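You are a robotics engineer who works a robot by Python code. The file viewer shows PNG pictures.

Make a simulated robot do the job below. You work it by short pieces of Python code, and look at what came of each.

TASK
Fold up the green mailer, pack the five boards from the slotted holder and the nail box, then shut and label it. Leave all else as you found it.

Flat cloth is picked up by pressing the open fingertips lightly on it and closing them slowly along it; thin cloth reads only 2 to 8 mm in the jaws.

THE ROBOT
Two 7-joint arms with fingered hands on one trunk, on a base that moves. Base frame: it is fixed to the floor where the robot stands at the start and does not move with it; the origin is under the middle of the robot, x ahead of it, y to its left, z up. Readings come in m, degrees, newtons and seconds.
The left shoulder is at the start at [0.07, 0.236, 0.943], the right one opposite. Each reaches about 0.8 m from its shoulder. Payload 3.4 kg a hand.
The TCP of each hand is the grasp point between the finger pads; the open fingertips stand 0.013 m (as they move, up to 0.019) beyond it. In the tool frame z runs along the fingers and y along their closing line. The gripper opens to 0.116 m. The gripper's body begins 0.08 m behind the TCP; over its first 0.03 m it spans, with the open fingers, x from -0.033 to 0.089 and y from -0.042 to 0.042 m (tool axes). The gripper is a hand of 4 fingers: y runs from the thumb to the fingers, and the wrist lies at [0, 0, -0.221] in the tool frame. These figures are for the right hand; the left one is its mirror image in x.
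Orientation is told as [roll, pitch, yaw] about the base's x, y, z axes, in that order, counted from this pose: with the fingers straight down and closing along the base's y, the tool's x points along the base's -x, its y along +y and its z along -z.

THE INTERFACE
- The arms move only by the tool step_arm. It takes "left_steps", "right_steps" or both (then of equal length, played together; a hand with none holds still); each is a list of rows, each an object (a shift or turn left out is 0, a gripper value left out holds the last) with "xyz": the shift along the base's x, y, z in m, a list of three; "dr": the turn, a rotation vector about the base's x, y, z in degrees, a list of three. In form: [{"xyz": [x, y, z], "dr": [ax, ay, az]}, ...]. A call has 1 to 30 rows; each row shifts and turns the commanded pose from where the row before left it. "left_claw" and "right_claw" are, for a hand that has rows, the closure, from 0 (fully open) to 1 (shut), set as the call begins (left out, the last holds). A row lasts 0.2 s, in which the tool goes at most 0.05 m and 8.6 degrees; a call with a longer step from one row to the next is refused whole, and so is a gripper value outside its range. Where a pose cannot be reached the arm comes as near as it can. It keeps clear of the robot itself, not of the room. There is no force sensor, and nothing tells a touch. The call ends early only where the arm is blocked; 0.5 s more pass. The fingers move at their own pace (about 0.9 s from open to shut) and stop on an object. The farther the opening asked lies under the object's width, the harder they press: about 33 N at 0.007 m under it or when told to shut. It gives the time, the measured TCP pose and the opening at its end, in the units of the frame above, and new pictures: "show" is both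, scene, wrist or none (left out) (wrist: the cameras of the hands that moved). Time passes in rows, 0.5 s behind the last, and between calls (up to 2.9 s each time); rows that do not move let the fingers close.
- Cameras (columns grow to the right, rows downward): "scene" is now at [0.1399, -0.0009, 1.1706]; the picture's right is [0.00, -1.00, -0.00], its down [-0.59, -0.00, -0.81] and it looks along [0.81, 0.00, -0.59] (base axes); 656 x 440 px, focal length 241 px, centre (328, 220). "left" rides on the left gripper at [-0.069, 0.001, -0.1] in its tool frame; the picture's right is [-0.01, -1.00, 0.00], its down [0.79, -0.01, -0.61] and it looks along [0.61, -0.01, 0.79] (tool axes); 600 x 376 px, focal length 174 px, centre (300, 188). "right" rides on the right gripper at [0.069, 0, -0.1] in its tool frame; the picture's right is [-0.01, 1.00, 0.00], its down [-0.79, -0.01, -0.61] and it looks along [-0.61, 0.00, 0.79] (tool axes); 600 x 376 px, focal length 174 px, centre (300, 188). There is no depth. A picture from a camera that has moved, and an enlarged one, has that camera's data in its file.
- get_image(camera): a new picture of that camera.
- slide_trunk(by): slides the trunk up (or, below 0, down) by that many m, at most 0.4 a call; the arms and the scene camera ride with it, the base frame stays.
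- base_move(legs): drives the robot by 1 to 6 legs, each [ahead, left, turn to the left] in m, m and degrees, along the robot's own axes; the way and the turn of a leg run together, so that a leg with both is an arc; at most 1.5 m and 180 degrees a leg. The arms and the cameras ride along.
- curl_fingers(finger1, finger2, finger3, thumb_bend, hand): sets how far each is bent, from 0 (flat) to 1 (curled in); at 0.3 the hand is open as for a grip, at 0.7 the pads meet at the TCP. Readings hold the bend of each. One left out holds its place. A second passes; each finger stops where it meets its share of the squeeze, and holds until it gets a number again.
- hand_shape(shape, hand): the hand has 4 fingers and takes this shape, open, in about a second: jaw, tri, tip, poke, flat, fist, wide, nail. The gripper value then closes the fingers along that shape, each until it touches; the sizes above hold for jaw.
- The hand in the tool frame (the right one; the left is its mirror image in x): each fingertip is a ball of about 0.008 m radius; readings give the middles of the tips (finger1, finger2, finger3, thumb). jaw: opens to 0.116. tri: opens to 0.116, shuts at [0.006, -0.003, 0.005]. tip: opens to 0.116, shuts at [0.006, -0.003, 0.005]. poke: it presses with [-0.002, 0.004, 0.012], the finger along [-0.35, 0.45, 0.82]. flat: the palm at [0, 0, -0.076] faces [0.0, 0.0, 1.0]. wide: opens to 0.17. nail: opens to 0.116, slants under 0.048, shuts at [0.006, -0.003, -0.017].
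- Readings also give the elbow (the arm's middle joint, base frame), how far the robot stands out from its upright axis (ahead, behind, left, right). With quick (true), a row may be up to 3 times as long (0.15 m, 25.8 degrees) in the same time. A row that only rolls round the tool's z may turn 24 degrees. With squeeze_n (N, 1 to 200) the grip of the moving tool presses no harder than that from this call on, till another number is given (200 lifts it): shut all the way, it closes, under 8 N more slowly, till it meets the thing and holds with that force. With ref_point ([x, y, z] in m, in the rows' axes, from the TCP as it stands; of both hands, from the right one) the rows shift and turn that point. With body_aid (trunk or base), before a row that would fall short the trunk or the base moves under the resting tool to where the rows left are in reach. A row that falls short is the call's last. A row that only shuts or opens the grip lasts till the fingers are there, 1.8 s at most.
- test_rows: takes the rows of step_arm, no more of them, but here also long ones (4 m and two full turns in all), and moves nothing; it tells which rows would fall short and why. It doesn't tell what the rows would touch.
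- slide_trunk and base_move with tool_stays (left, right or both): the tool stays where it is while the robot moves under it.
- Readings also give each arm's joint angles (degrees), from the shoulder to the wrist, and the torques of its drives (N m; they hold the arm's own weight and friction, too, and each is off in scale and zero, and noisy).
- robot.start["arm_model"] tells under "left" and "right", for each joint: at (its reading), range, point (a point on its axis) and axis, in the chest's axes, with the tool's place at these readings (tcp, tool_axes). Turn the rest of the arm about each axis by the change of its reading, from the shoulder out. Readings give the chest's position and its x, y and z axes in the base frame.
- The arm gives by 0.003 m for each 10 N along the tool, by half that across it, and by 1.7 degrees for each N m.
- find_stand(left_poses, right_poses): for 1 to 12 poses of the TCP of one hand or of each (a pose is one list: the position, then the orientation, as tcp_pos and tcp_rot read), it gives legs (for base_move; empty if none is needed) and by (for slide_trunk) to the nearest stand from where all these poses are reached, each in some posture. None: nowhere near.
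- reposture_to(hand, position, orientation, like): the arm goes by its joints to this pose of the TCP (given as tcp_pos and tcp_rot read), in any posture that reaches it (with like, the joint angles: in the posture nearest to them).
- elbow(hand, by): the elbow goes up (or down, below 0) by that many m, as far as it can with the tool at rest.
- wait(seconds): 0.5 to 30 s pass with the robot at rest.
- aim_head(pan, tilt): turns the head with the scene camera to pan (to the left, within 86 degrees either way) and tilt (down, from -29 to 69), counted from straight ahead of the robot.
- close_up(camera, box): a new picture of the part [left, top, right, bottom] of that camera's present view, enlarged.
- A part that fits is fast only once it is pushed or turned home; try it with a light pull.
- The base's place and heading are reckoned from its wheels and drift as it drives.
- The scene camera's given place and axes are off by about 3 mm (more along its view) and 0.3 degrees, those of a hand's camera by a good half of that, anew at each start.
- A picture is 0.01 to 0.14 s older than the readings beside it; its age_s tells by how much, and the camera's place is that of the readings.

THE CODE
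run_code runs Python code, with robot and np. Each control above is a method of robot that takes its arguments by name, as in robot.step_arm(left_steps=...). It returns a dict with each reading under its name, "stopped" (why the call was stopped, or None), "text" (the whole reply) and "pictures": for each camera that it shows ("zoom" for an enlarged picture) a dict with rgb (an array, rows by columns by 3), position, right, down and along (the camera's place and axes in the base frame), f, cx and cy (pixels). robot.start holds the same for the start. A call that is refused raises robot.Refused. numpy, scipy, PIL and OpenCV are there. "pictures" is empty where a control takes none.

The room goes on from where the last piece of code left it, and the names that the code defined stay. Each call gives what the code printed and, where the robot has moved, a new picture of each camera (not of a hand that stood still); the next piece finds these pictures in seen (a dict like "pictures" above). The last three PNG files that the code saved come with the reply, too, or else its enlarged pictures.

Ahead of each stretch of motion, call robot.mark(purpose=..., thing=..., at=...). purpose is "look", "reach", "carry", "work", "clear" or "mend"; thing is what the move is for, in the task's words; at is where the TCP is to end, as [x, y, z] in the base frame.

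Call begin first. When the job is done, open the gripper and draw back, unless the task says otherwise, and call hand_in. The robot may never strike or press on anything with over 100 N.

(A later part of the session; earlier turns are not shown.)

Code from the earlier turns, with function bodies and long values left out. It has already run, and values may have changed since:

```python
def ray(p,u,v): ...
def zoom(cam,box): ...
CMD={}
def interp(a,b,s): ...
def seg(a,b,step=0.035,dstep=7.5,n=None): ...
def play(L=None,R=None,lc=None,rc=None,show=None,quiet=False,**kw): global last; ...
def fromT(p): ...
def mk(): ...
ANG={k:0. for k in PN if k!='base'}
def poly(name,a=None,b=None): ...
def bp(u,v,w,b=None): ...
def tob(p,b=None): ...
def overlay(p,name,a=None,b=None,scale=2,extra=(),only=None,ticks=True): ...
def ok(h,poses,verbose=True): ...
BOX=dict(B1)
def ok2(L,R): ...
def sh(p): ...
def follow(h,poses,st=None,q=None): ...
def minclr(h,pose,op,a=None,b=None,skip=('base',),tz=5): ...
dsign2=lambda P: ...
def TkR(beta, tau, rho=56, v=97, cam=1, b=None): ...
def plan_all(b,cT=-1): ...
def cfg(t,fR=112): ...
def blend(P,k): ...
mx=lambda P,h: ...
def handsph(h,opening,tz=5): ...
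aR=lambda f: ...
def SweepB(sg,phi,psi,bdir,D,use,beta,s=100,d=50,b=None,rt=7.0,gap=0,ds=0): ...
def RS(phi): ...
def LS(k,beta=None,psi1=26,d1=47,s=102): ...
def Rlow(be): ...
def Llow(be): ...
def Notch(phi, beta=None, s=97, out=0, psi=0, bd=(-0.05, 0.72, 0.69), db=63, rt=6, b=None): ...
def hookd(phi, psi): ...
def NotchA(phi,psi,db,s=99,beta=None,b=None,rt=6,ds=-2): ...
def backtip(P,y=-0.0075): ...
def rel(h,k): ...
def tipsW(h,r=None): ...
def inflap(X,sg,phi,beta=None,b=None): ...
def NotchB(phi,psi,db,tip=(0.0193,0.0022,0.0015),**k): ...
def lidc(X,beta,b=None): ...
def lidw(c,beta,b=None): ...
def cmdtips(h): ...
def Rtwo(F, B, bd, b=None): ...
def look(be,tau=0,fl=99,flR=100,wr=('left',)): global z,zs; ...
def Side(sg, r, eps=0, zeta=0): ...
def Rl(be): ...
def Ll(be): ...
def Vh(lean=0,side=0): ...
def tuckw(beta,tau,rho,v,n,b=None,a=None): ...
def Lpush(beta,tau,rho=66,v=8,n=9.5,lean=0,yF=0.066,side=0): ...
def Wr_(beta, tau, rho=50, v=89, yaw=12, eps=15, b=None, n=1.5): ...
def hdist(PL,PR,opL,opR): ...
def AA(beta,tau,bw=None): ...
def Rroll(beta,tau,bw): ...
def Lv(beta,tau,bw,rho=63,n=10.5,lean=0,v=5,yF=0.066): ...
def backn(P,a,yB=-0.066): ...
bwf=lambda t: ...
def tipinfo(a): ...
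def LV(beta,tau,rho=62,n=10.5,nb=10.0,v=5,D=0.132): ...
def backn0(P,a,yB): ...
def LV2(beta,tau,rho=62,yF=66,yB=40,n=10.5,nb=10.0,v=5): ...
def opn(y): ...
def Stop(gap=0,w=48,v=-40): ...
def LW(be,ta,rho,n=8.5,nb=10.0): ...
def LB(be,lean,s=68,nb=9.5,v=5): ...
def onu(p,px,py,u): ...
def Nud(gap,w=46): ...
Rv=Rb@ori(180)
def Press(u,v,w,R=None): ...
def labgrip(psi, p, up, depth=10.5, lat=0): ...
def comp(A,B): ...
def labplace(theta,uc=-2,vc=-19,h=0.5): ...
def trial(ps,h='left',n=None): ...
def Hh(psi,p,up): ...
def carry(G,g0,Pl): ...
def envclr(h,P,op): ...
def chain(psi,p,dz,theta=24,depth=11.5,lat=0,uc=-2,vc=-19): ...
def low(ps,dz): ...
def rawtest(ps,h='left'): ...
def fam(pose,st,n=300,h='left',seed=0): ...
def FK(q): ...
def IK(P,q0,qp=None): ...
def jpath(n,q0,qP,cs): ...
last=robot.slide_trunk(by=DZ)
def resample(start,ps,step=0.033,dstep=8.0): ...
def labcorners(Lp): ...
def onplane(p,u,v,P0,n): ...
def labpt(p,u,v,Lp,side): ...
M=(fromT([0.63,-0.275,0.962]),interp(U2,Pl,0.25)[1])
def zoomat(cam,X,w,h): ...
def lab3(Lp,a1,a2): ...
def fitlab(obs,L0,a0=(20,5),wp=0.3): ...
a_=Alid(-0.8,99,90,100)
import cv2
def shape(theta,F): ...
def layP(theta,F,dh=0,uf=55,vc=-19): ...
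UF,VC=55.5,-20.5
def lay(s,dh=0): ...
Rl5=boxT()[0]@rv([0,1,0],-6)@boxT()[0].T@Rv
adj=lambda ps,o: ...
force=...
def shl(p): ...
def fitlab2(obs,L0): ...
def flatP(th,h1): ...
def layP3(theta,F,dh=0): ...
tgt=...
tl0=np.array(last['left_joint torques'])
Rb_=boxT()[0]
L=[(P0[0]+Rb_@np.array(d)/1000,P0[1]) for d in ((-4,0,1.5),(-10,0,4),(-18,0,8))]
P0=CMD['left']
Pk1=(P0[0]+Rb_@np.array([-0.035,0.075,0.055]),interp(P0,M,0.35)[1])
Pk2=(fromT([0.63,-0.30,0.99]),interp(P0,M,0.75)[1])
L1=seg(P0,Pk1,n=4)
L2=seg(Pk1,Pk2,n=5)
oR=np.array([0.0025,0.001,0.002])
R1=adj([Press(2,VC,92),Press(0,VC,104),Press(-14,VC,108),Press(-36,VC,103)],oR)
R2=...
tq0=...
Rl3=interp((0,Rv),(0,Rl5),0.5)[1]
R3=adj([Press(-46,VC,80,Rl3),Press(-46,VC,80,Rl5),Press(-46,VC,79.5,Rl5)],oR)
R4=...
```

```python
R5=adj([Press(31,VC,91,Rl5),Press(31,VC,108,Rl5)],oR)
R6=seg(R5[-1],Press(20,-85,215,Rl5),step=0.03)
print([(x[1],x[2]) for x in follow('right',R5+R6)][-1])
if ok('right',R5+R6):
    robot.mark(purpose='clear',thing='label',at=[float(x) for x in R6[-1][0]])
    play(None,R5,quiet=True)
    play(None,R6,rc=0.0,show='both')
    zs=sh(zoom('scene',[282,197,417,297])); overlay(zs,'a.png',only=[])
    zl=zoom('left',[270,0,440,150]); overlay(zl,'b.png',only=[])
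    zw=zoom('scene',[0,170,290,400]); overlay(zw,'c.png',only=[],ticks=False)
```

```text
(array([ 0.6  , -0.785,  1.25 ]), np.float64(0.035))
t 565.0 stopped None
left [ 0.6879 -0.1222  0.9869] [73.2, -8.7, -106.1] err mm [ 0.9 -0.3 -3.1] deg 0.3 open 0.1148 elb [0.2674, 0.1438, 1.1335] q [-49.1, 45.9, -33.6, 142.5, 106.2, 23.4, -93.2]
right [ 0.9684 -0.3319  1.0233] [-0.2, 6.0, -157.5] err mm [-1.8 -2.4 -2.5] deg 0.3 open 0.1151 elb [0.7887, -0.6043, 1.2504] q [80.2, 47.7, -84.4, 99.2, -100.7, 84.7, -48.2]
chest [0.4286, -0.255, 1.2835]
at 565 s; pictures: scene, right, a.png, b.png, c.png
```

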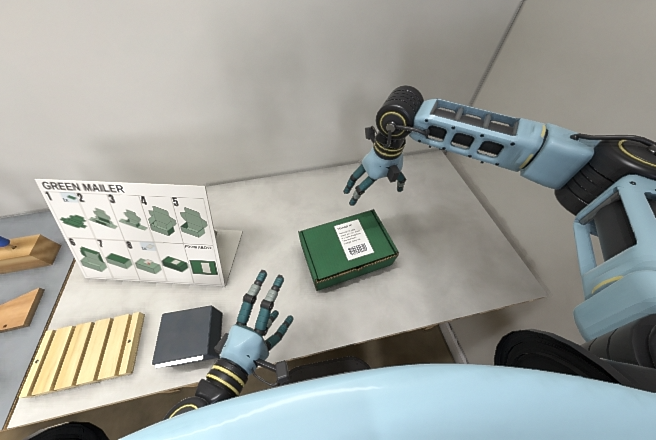

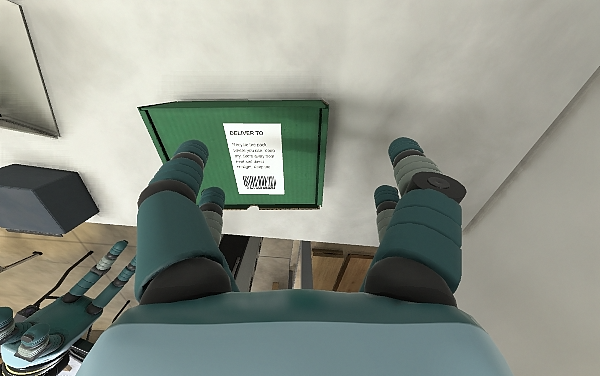

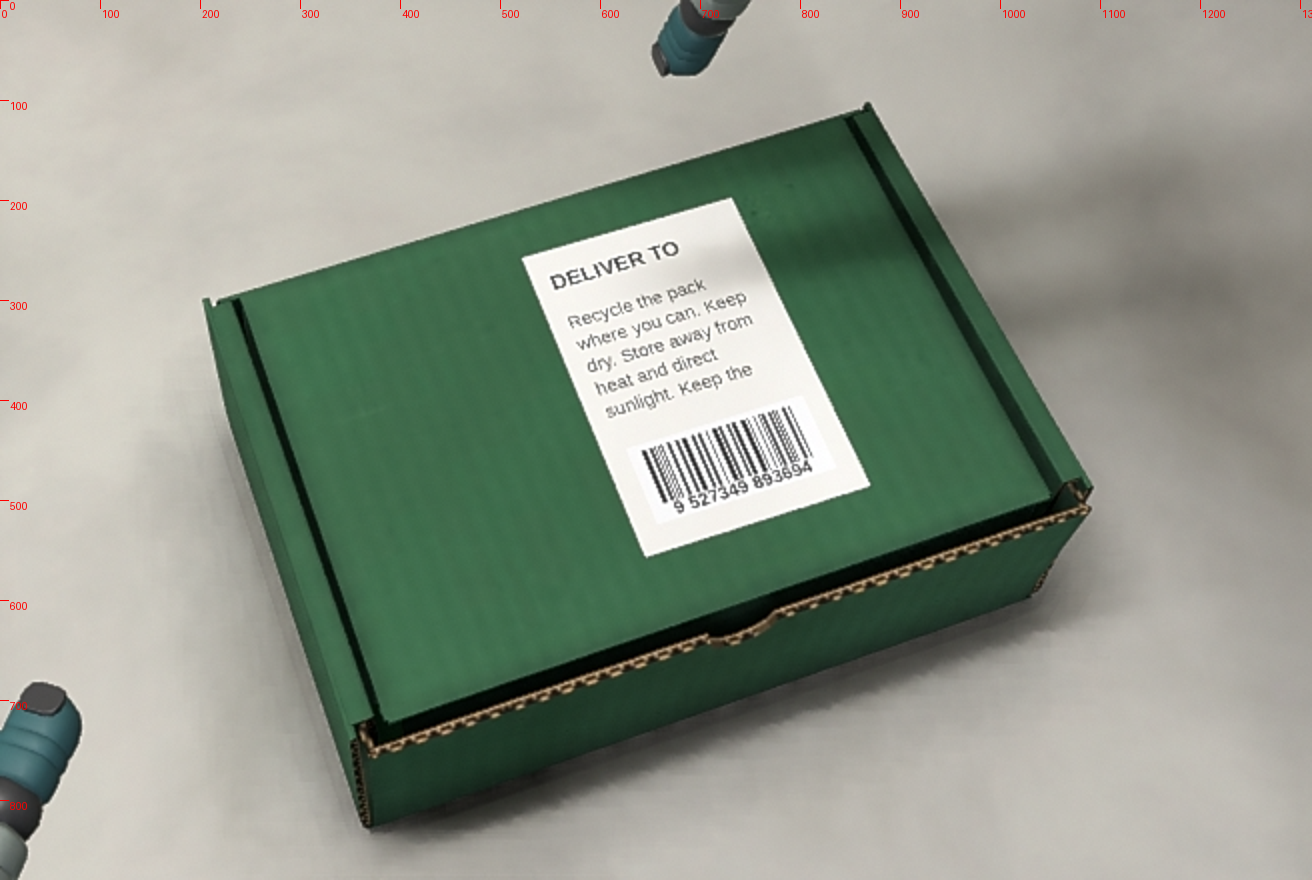

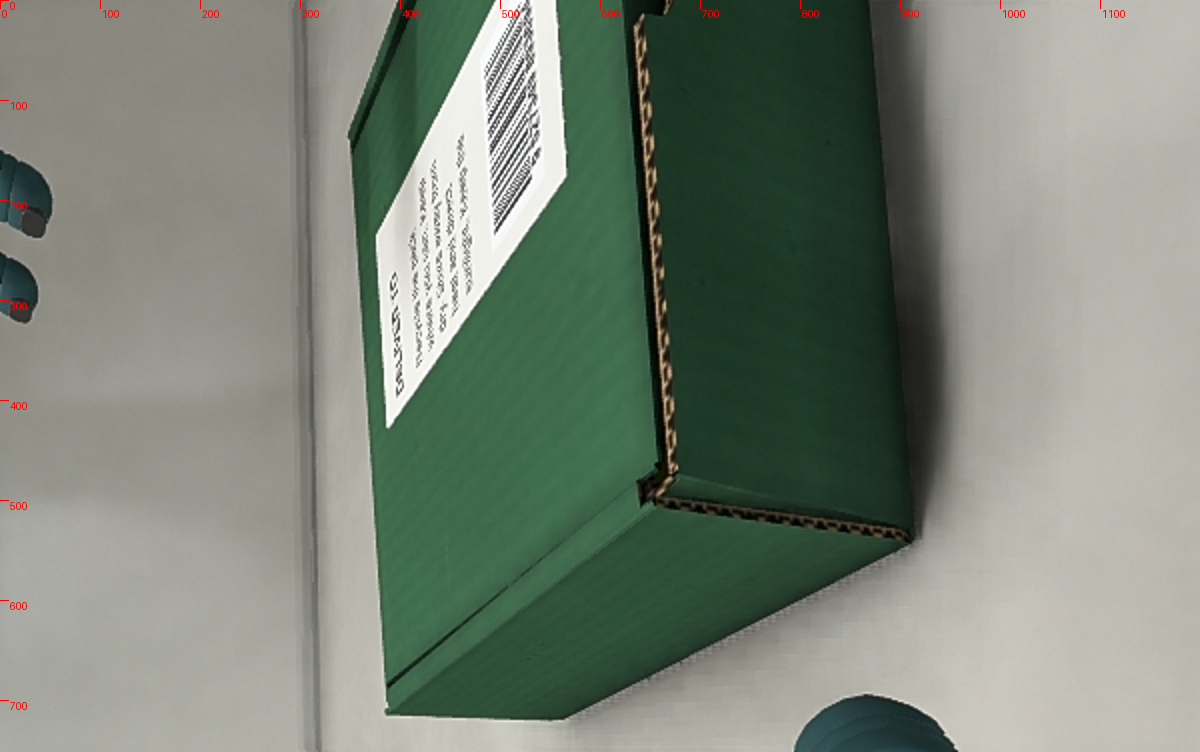

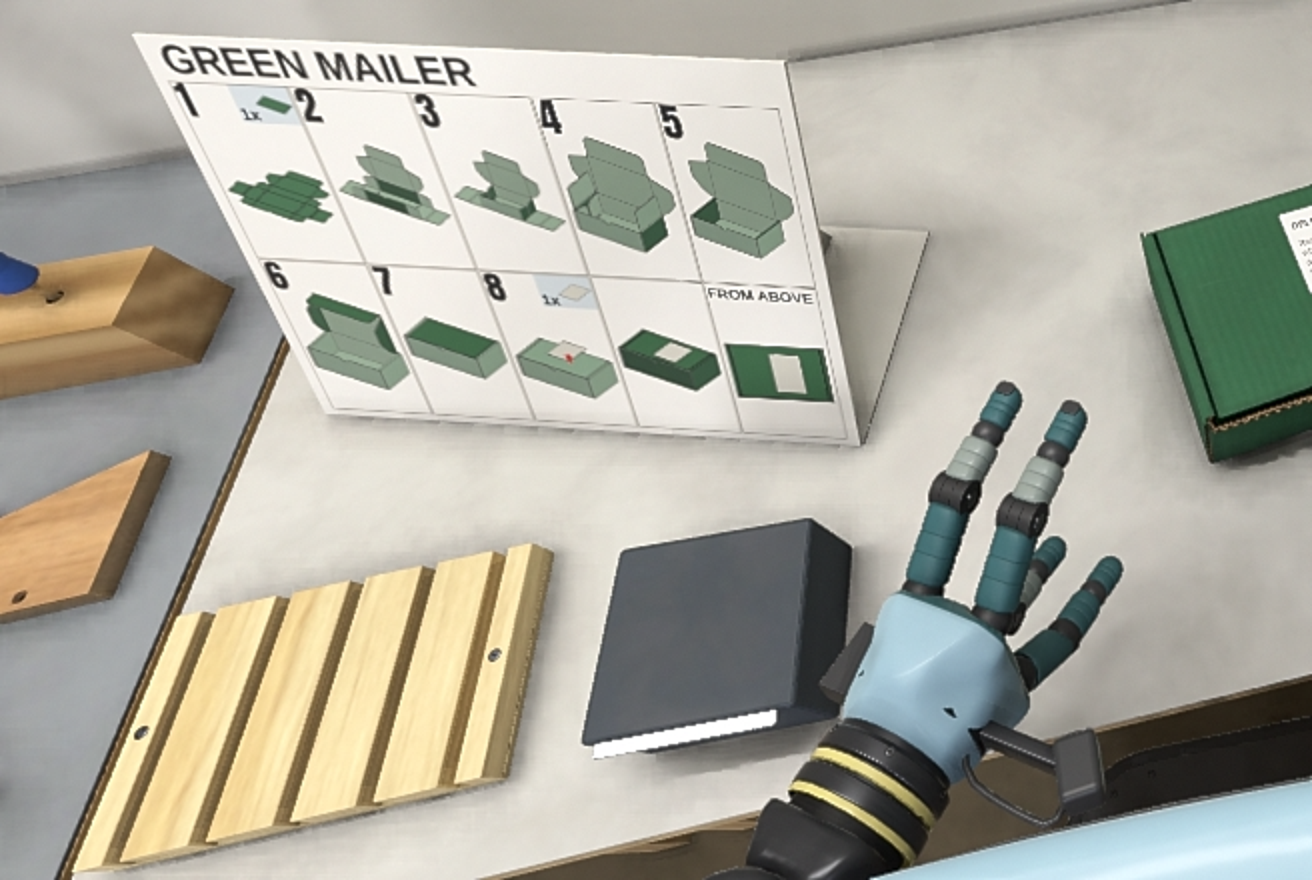

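```python
Hl=cv2.getPerspectiveTransform(np.float32([[240,299],[845,119],[1050,498],[387,724]]),np.float32([[77,110],[77,-110],[-80,-110],[-80,110]]))
lq2=cv2.perspectiveTransform(np.float32([[[522,258],[732,197],[871,485],[646,557]]]),Hl)[0]
print(np.round(lq2,1),lq2.mean(0),'turn',np.degrees(np.arctan2(*(((lq2[0]+lq2[1])-(lq2[2]+lq2[3]))[::-1]))))
zr=zoom('right',[125,85,345,223]); overlay(zr,'c.png',only=[])
za=zoom('scene',[305,255,345,295]); overlay(za,'a.png',only=[],ticks=False)
zb=zoom('scene',[368,235,408,275]); overlay(zb,'b.png',only=[],ticks=False)
```

```text
[[ 60.7  16.5]
 [ 59.8 -59.8]
 [-56.6 -58.6]
 [-55.7  17.7]] [  2.0551 -21.0392] turn -0.6028451
at 565 s; pictures: c.png, a.png, b.png
```

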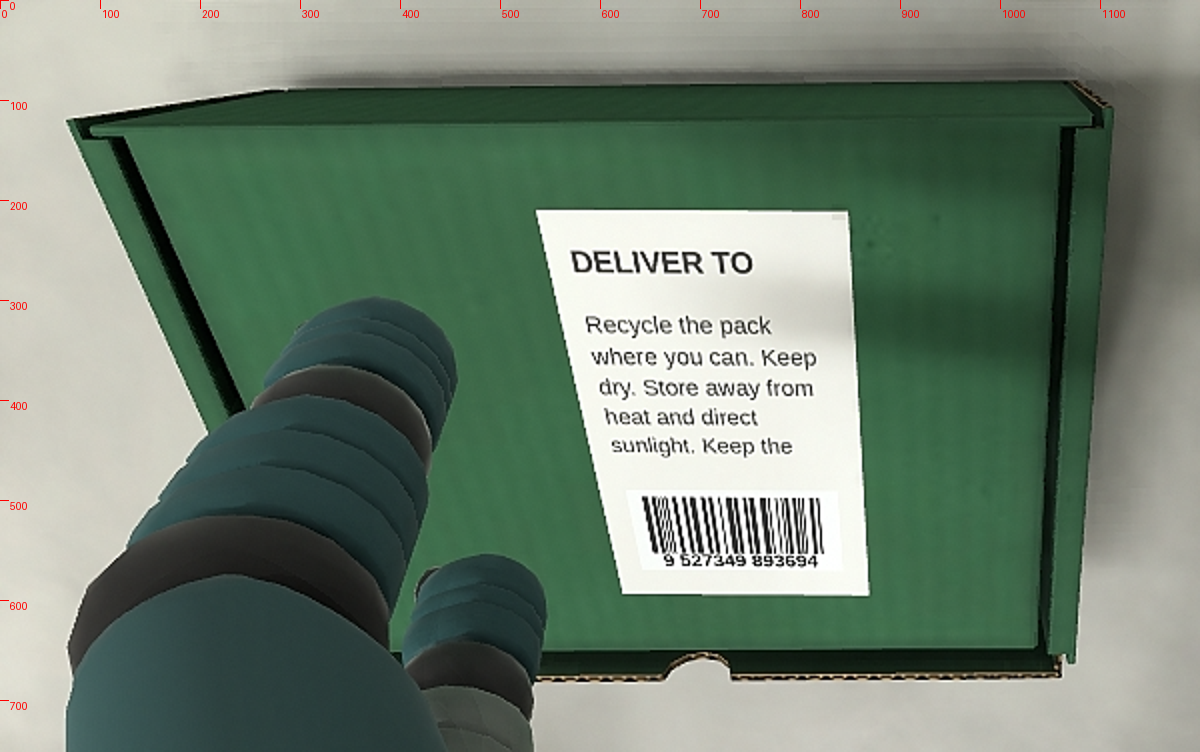

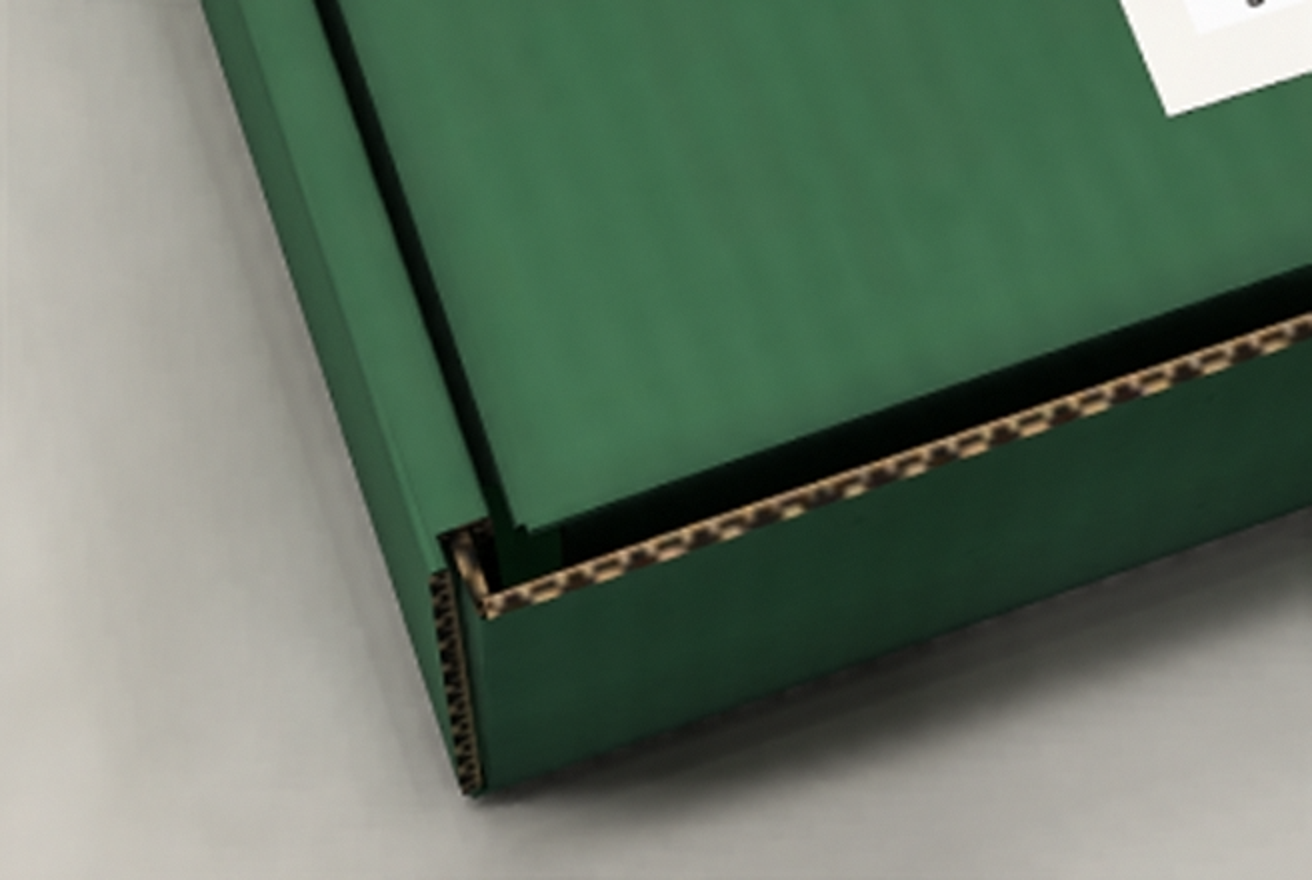

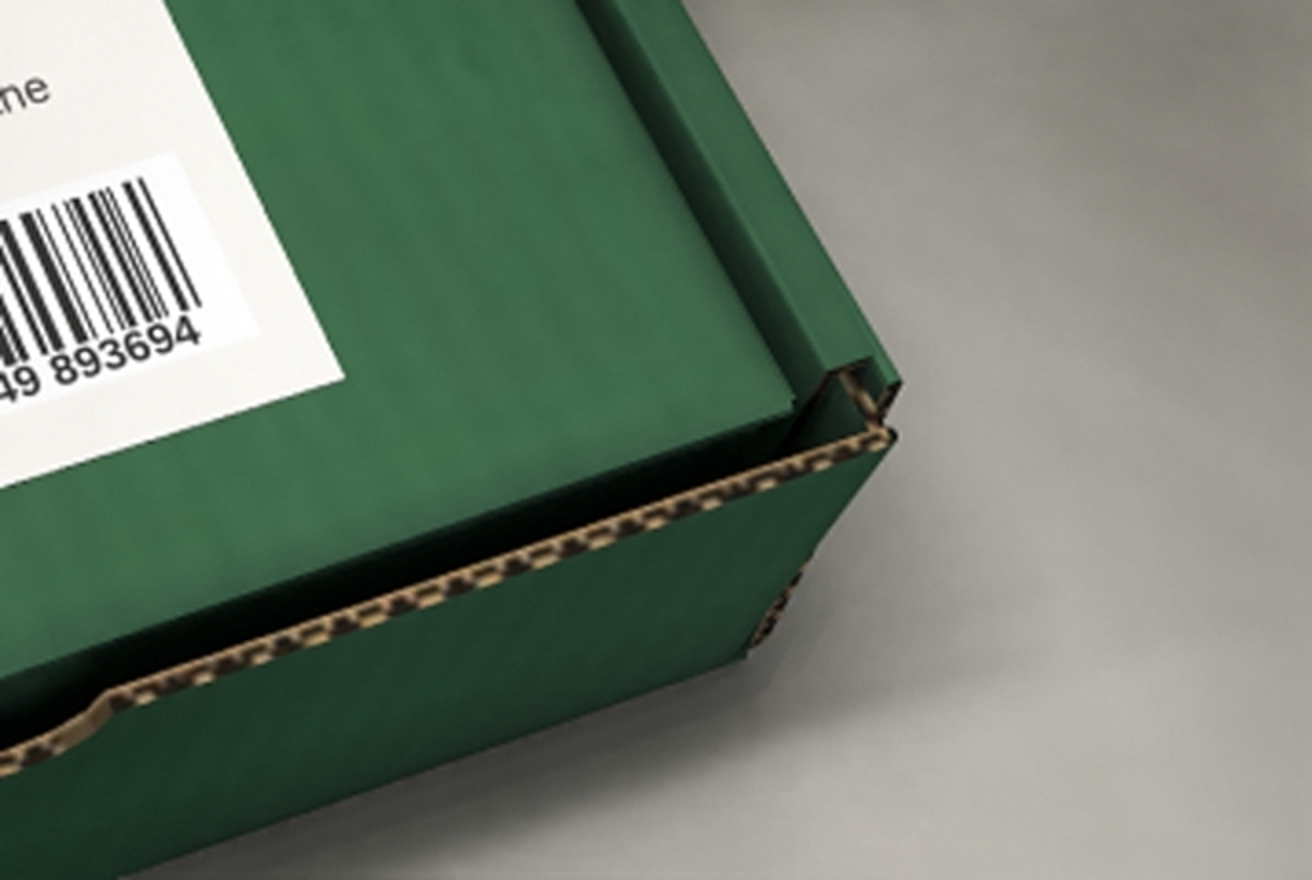

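```python
print(ANG, BOX)
for k in ('owL','owR','roL','feL','feR','tuck','base'): print(k,np.round([tob(x) for x in poly(k,a_)],1).tolist())
zl2=zoom('left',[350,85,410,125]); overlay(zl2,'b.png',only=[])
```

```text
{'fw': np.float64(86.60190414584368), 'bw': np.float64(93.51540217738057), 'lid': np.float64(87.28459782261943), 'tuck': 90, 'feL': 90, 'beL': 90, 'owL': 90, 'roL': 90, 'iwL': 90, 'flL': 90, 'feR': 90, 'beR': 90, 'owR': 90, 'roR': 90, 'iwR': 90, 'flR': 90} {'x': np.float64(0.9019433571073537), 'y': np.float64(-0.2659519158142126), 'z': 0.8038, 'yaw': np.float64(22.71166930801538), 'pitch': 0, 'roll': 0}
owL [[-80.0, 121.5, -0.0], [-80.0, 121.5, 84.5], [80.0, 121.5, 84.5], [80.0, 121.5, -0.0]]
owR [[-80.0, -121.5, -0.0], [-80.0, -121.5, 84.5], [80.0, -121.5, 84.5], [80.0, -121.5, -0.0]]
roL [[-76.0, 121.5, 84.5], [-76.0, 114.0, 84.5], [76.0, 114.0, 84.5], [76.0, 121.5, 84.5]]
feL [[-80.1, 119.5, 2.0], [-6.3, 119.5, 7.4], [-9.9, 119.5, 67.3], [-35.6, 119.5, 78.8], [-84.7, 119.5, 79.9]]
feR [[-80.1, -119.5, 2.0], [-6.3, -119.5, 7.4], [-9.9, -119.5, 67.3], [-35.6, -119.5, 78.8], [-84.7, -119.5, 79.9]]
tuck [[-78.0, -103.0, 79.7], [-77.1, -103.0, 16.7], [-76.9, -90.0, 2.7], [-76.9, 90.0, 2.7], [-77.1, 103.0, 16.7], [-78.0, 103.0, 79.7]]
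base [[-80.0, -121.5, 0.0], [80.0, -121.5, 0.0], [80.0, 121.5, 0.0], [-80.0, 121.5, 0.0]]
at 565 s; pictures: b.png
```

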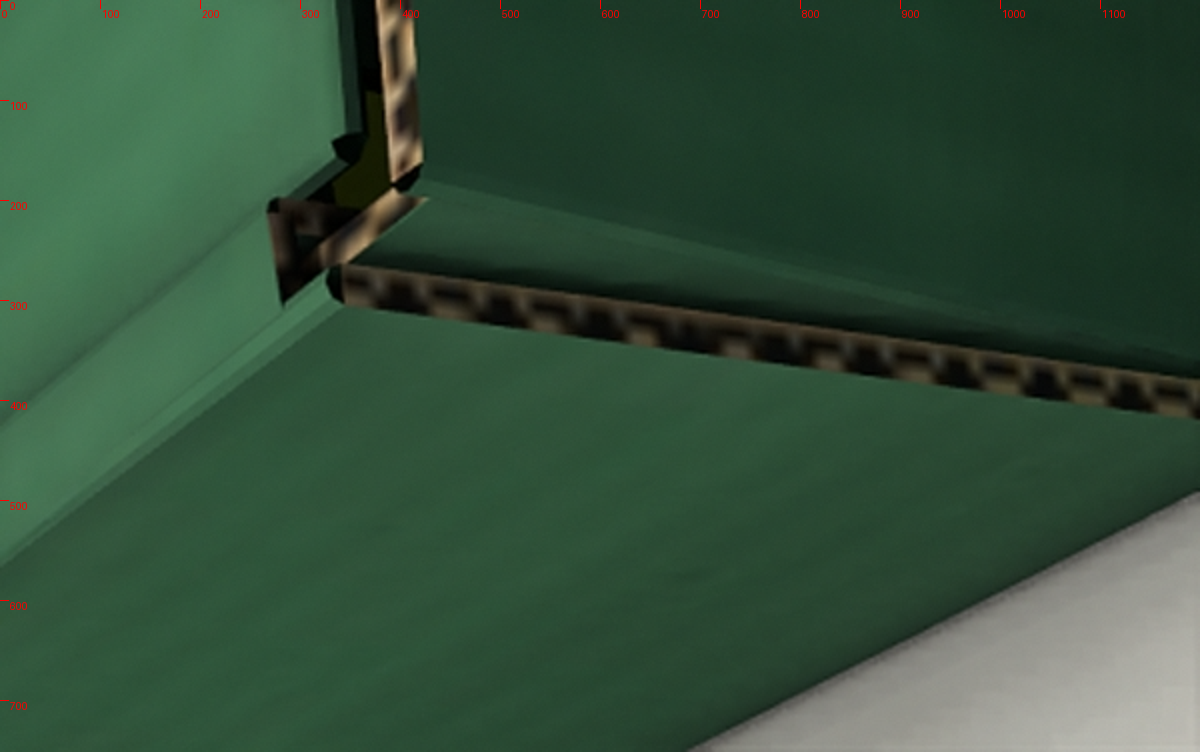

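```python
zl2_=shl(zl2); n_=Rb_[:,1]
A_=tob(onplane(zl2_,338,268,bp(0,121,0),n_)); B_=tob(onplane(zl2_,1200,383,bp(0,121,0),n_)); C2=tob(onplane(zl2_,425,185,bp(0,120,0),n_)); D2=tob(onplane(zl2_,1150,335,bp(0,120,0),n_))
print(np.round([A_,B_,C2,D2],1)); print('side edge lean',np.degrees(np.arctan2(-(A_-B_)[0],(A_-B_)[2])),'front wall lean',np.degrees(np.arctan2(-(C2-D2)[0],(C2-D2)[2])))
def tri(obs):
    A=np.zeros((3,3));b=np.zeros(3)
    for p,u,v in obs:
        o,d=ray(p,u/2,v/2); M_=np.eye(3)-np.outer(d,d); A+=M_; b+=M_@o
    return np.round(tob(np.linalg.solve(A,b)),1)
for nm,s,r in (('lab farL',(522,258),(536,210)),('lab farR',(732,197),(848,211)),('lab nearR',(871,485),(870,597)),('lab nearL',(646,557),(622,594)),('lid frontR',(1050,498),(1037,648)),('lid backR',(845,119),(1061,126)),('fw topR',(1090,511),(1061,675)),('wall frontR',(1093,488),(1075,662)),('wall backR',(870,103),(1112,107))):
    print(nm,tri([(zs,*s),(zr,*r)]))
```

```text
[[ -99.6  121.    84.4]
 [-100.8  121.    15. ]
 [-106.8  120.    84.2]
 [-103.4  120.    22.7]]
side edge lean -0.990606404977879 front wall lean 3.1643503527211223
lab farL [48.3 17.3 85.9]
lab farR [ 47.2 -58.8  86.2]
lab nearR [-67.1 -56.8  82.9]
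lab nearL [-65.7  19.5  82.6]
lid frontR [ -89.1 -109.    80.1]
lid backR [  65.3 -110.1   85. ]
fw topR [ -98.3 -117.2   82.7]
wall frontR [ -92.  -121.3   84.1]
wall backR [  69.1 -121.8   84.4]
at 565 s; pictures: none, as the robot has not moved
```

Request:
hand_in()

```text
Handed in.
```

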